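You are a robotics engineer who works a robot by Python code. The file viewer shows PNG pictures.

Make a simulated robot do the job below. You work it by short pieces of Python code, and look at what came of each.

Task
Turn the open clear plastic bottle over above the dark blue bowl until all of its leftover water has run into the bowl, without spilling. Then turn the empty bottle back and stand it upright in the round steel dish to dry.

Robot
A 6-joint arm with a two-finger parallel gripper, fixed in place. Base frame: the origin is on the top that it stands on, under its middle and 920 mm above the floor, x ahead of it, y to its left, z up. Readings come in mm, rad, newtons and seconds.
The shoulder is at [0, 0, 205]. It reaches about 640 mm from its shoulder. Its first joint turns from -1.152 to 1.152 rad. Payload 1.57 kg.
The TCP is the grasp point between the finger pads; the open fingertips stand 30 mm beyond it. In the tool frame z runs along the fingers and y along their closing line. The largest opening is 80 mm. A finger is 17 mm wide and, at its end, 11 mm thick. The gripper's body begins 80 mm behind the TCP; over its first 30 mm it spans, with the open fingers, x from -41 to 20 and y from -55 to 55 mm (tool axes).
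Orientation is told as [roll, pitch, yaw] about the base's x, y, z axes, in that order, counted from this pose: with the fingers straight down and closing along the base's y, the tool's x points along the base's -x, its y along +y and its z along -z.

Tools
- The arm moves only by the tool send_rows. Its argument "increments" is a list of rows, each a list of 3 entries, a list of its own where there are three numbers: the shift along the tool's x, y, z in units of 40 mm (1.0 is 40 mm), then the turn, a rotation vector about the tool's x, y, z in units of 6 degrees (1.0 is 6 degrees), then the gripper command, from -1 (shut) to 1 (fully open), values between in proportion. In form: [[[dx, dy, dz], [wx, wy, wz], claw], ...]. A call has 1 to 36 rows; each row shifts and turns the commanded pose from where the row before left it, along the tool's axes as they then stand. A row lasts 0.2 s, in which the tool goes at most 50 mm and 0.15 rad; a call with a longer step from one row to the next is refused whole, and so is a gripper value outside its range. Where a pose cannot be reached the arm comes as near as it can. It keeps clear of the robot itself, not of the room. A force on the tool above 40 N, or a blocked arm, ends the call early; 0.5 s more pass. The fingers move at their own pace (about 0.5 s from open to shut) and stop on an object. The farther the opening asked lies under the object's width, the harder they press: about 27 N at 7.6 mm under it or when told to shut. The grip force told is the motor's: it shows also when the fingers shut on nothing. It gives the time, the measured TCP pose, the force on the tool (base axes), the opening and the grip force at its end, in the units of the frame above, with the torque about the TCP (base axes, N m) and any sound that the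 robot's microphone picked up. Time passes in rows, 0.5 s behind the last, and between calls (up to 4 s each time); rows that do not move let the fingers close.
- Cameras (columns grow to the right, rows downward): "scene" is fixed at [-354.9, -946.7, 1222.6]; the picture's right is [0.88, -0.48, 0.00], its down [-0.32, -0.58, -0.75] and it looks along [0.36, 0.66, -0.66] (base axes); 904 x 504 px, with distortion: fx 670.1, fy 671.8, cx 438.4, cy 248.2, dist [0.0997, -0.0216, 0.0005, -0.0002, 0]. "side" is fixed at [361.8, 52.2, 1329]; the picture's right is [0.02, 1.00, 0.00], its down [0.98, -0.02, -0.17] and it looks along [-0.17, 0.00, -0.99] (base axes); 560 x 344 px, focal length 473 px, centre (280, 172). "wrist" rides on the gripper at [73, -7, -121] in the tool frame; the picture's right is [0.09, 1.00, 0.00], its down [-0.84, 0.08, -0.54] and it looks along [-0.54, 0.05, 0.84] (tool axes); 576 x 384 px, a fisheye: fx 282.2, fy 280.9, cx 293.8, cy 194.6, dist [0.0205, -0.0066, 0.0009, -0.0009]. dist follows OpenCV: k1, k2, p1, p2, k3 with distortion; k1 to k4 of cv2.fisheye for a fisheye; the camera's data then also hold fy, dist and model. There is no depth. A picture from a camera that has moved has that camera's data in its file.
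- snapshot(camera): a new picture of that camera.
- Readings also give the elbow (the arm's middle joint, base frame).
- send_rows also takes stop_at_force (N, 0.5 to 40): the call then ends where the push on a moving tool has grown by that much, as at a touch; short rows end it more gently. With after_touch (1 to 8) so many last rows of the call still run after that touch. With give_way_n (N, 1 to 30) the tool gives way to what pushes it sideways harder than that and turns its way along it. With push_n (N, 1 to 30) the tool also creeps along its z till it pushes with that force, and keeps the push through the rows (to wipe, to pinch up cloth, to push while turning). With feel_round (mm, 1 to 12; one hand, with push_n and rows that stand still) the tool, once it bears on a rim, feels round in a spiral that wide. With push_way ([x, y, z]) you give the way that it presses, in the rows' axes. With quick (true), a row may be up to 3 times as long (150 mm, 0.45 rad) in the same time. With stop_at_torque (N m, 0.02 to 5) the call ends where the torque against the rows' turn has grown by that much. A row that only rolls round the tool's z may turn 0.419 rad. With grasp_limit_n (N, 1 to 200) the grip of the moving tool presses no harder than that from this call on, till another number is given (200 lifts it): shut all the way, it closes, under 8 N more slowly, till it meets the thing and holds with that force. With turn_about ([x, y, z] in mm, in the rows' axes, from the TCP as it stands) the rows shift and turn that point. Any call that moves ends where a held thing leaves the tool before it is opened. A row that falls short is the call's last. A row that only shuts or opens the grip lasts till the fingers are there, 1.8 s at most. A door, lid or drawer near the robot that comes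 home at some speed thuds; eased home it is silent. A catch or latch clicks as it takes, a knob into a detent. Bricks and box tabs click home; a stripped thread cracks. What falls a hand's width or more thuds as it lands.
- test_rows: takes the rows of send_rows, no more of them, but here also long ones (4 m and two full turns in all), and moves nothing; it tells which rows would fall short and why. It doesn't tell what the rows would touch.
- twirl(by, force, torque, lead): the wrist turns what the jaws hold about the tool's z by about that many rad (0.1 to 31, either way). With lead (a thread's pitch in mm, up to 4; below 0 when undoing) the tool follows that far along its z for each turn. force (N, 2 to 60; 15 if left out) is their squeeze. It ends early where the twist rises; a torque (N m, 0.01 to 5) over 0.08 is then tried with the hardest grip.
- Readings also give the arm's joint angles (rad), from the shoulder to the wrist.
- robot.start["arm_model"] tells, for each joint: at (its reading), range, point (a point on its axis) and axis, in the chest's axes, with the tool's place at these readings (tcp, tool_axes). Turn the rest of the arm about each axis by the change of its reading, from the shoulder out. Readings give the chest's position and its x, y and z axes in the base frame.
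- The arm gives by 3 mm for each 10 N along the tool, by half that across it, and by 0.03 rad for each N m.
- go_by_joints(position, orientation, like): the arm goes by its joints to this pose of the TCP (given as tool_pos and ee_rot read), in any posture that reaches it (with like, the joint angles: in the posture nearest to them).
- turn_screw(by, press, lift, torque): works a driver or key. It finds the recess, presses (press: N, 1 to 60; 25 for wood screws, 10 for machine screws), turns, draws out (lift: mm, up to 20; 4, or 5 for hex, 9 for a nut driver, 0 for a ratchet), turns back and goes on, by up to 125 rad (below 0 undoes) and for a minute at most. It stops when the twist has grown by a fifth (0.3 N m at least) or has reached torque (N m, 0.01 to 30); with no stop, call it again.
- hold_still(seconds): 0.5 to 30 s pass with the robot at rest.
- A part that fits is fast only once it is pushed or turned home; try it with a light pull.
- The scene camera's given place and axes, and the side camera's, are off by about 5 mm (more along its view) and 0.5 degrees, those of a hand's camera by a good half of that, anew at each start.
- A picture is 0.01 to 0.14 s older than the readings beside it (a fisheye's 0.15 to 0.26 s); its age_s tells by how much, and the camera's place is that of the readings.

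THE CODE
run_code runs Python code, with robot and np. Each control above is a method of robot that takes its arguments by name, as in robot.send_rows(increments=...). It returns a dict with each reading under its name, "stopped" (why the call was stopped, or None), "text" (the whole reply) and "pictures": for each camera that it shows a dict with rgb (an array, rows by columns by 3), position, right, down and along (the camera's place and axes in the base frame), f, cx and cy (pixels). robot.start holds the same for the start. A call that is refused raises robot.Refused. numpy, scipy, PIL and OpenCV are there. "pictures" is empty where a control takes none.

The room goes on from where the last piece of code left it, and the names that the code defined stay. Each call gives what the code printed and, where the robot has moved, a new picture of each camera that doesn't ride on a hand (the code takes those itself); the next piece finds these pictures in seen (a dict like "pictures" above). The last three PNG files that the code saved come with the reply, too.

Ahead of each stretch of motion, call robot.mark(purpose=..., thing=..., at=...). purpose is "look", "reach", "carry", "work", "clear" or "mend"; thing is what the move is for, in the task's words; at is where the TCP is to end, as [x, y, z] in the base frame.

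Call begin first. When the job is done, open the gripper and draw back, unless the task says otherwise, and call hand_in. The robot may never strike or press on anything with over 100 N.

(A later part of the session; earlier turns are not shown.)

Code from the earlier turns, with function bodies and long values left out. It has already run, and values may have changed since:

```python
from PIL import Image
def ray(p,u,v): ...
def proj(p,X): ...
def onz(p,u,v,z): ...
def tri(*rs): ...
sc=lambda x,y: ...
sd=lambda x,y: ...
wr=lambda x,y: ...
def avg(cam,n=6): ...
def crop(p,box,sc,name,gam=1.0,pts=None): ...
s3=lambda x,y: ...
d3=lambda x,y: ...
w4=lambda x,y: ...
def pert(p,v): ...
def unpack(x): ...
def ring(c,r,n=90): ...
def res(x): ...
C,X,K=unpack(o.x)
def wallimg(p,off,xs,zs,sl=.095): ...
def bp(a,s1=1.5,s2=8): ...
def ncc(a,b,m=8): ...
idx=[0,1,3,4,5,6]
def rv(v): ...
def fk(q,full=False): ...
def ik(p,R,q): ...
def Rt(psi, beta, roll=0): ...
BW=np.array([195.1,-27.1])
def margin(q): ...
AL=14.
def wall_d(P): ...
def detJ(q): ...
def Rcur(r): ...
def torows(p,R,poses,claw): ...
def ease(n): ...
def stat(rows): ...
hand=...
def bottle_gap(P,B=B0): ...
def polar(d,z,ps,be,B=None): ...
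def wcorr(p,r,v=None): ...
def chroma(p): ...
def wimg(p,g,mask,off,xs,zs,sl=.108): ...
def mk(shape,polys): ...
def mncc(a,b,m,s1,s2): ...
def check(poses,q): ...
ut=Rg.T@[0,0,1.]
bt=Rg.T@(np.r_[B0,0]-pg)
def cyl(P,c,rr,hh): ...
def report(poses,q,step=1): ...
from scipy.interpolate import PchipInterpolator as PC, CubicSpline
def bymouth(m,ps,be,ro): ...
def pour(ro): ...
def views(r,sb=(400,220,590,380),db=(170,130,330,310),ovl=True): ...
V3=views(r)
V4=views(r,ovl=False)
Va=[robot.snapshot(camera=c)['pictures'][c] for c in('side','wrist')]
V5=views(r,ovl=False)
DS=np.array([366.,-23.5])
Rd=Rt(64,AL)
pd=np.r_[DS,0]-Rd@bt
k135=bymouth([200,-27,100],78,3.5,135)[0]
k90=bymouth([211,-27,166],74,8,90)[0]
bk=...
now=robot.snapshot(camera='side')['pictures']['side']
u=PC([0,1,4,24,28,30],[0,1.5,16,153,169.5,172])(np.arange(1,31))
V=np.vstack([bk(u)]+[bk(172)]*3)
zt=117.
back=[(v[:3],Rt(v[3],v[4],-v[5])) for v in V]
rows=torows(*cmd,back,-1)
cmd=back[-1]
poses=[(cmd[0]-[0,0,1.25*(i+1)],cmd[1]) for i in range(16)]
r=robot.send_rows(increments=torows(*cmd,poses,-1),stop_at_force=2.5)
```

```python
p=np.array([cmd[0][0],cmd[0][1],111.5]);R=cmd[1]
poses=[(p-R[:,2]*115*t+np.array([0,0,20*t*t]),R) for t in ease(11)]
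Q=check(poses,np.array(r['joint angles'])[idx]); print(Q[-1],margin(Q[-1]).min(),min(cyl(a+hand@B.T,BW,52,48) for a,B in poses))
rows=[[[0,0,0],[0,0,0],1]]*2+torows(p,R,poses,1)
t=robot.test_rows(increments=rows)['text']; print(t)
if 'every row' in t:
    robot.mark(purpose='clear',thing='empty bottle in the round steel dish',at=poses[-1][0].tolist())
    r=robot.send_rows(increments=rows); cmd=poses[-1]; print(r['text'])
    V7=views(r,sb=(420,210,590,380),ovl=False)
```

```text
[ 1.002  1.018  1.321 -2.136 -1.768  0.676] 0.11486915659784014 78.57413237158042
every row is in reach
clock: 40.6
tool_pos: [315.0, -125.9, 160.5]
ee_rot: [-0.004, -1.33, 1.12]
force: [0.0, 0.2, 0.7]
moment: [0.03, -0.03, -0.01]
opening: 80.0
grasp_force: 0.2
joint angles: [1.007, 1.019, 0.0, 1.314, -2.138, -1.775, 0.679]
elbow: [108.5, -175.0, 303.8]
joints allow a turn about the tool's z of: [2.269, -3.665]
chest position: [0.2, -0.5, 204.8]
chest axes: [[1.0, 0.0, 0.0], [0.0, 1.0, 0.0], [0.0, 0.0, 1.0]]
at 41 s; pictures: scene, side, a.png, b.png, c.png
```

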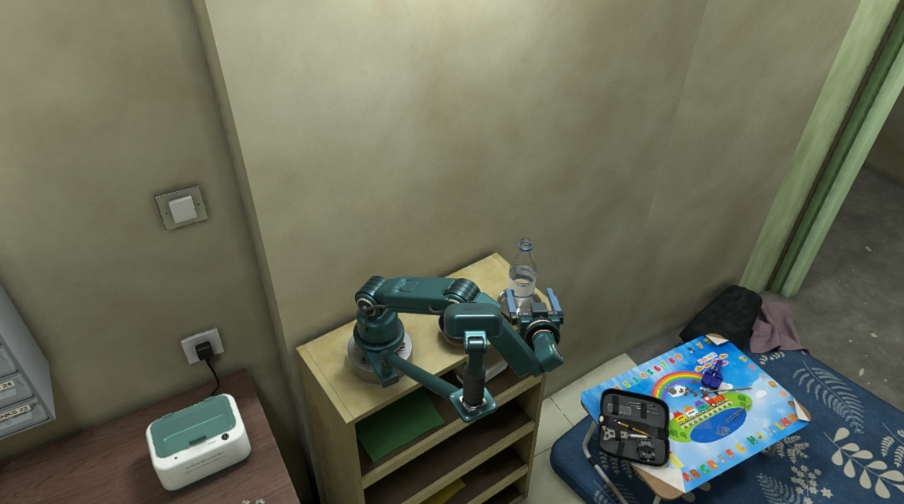

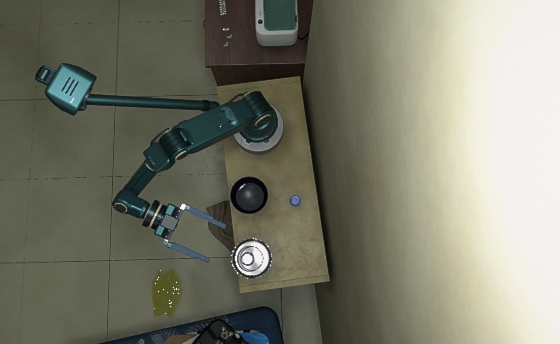

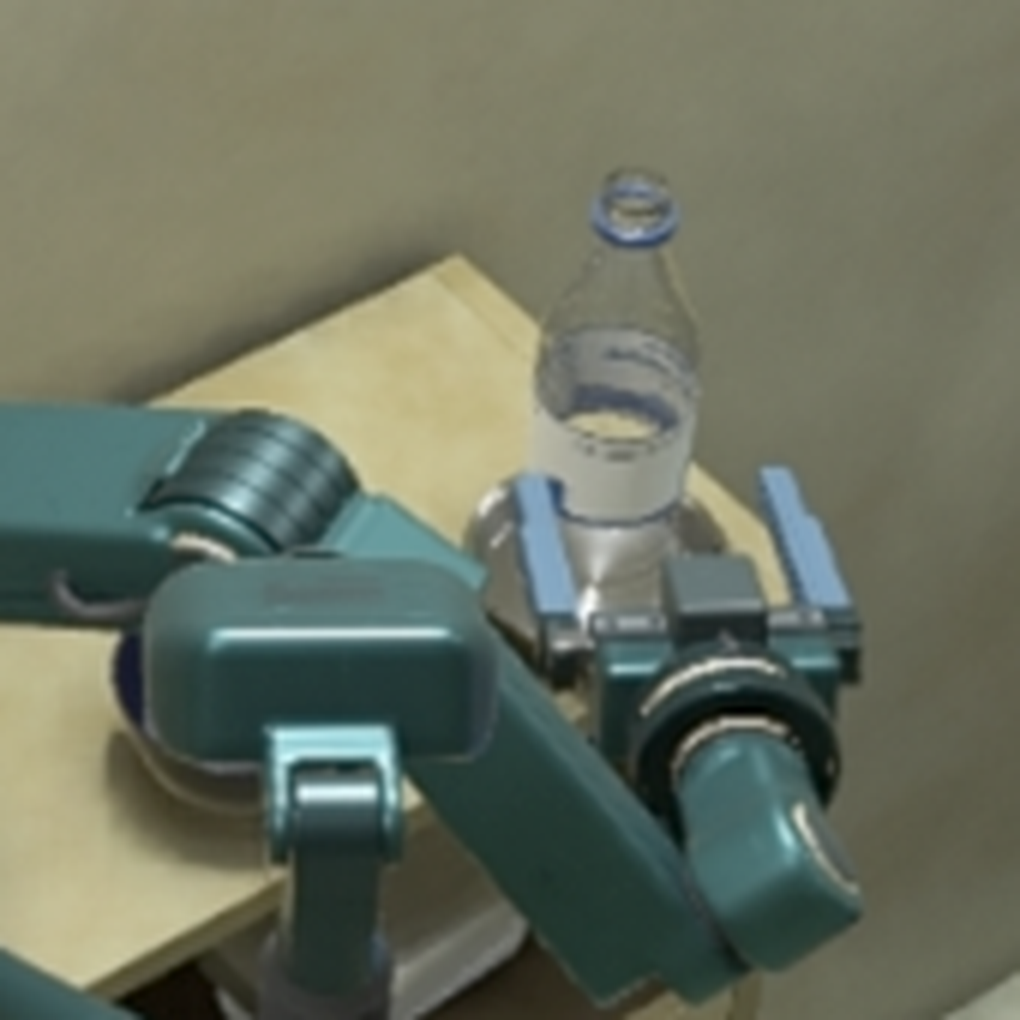

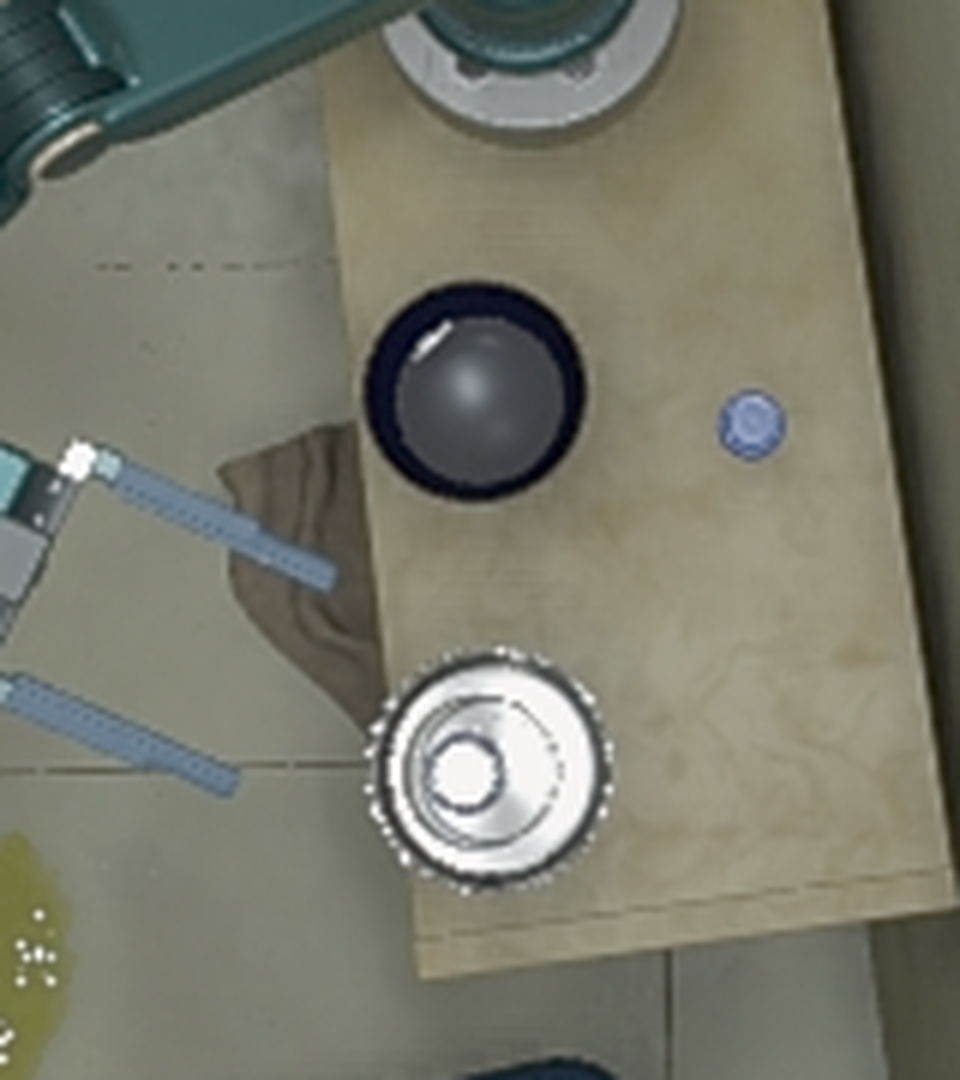

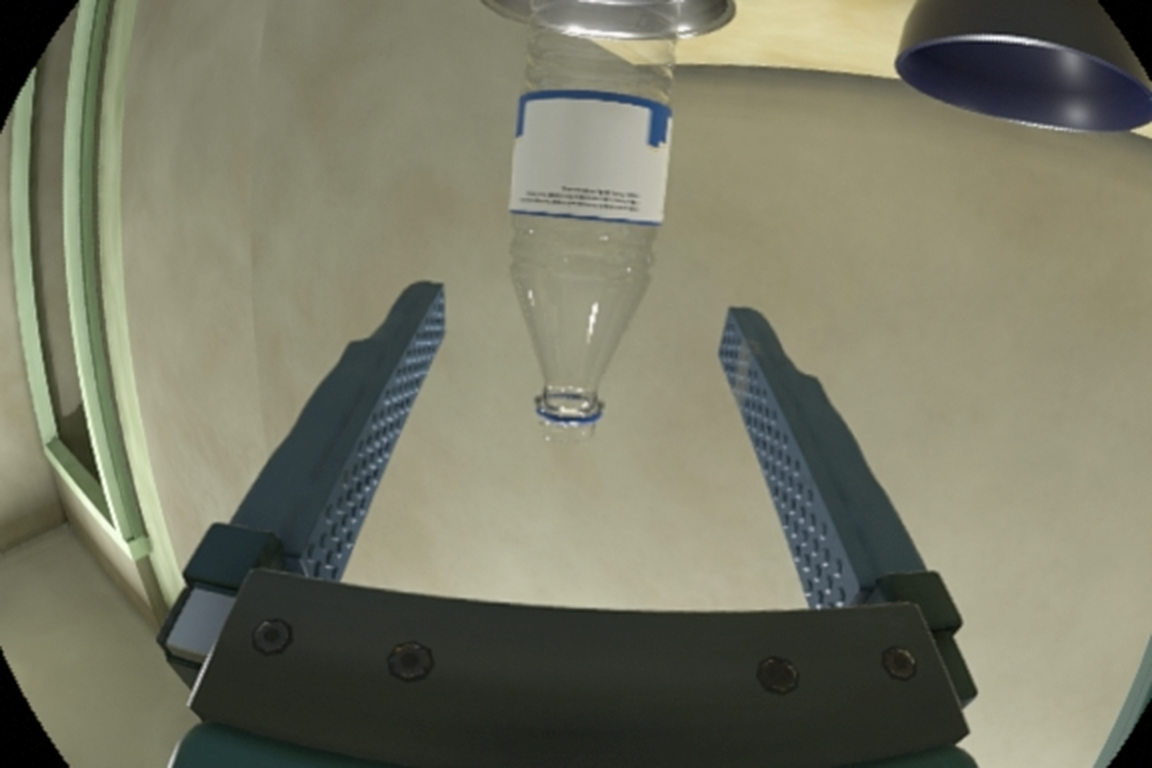

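Request:
hand_in()

```text
Handed in.
```

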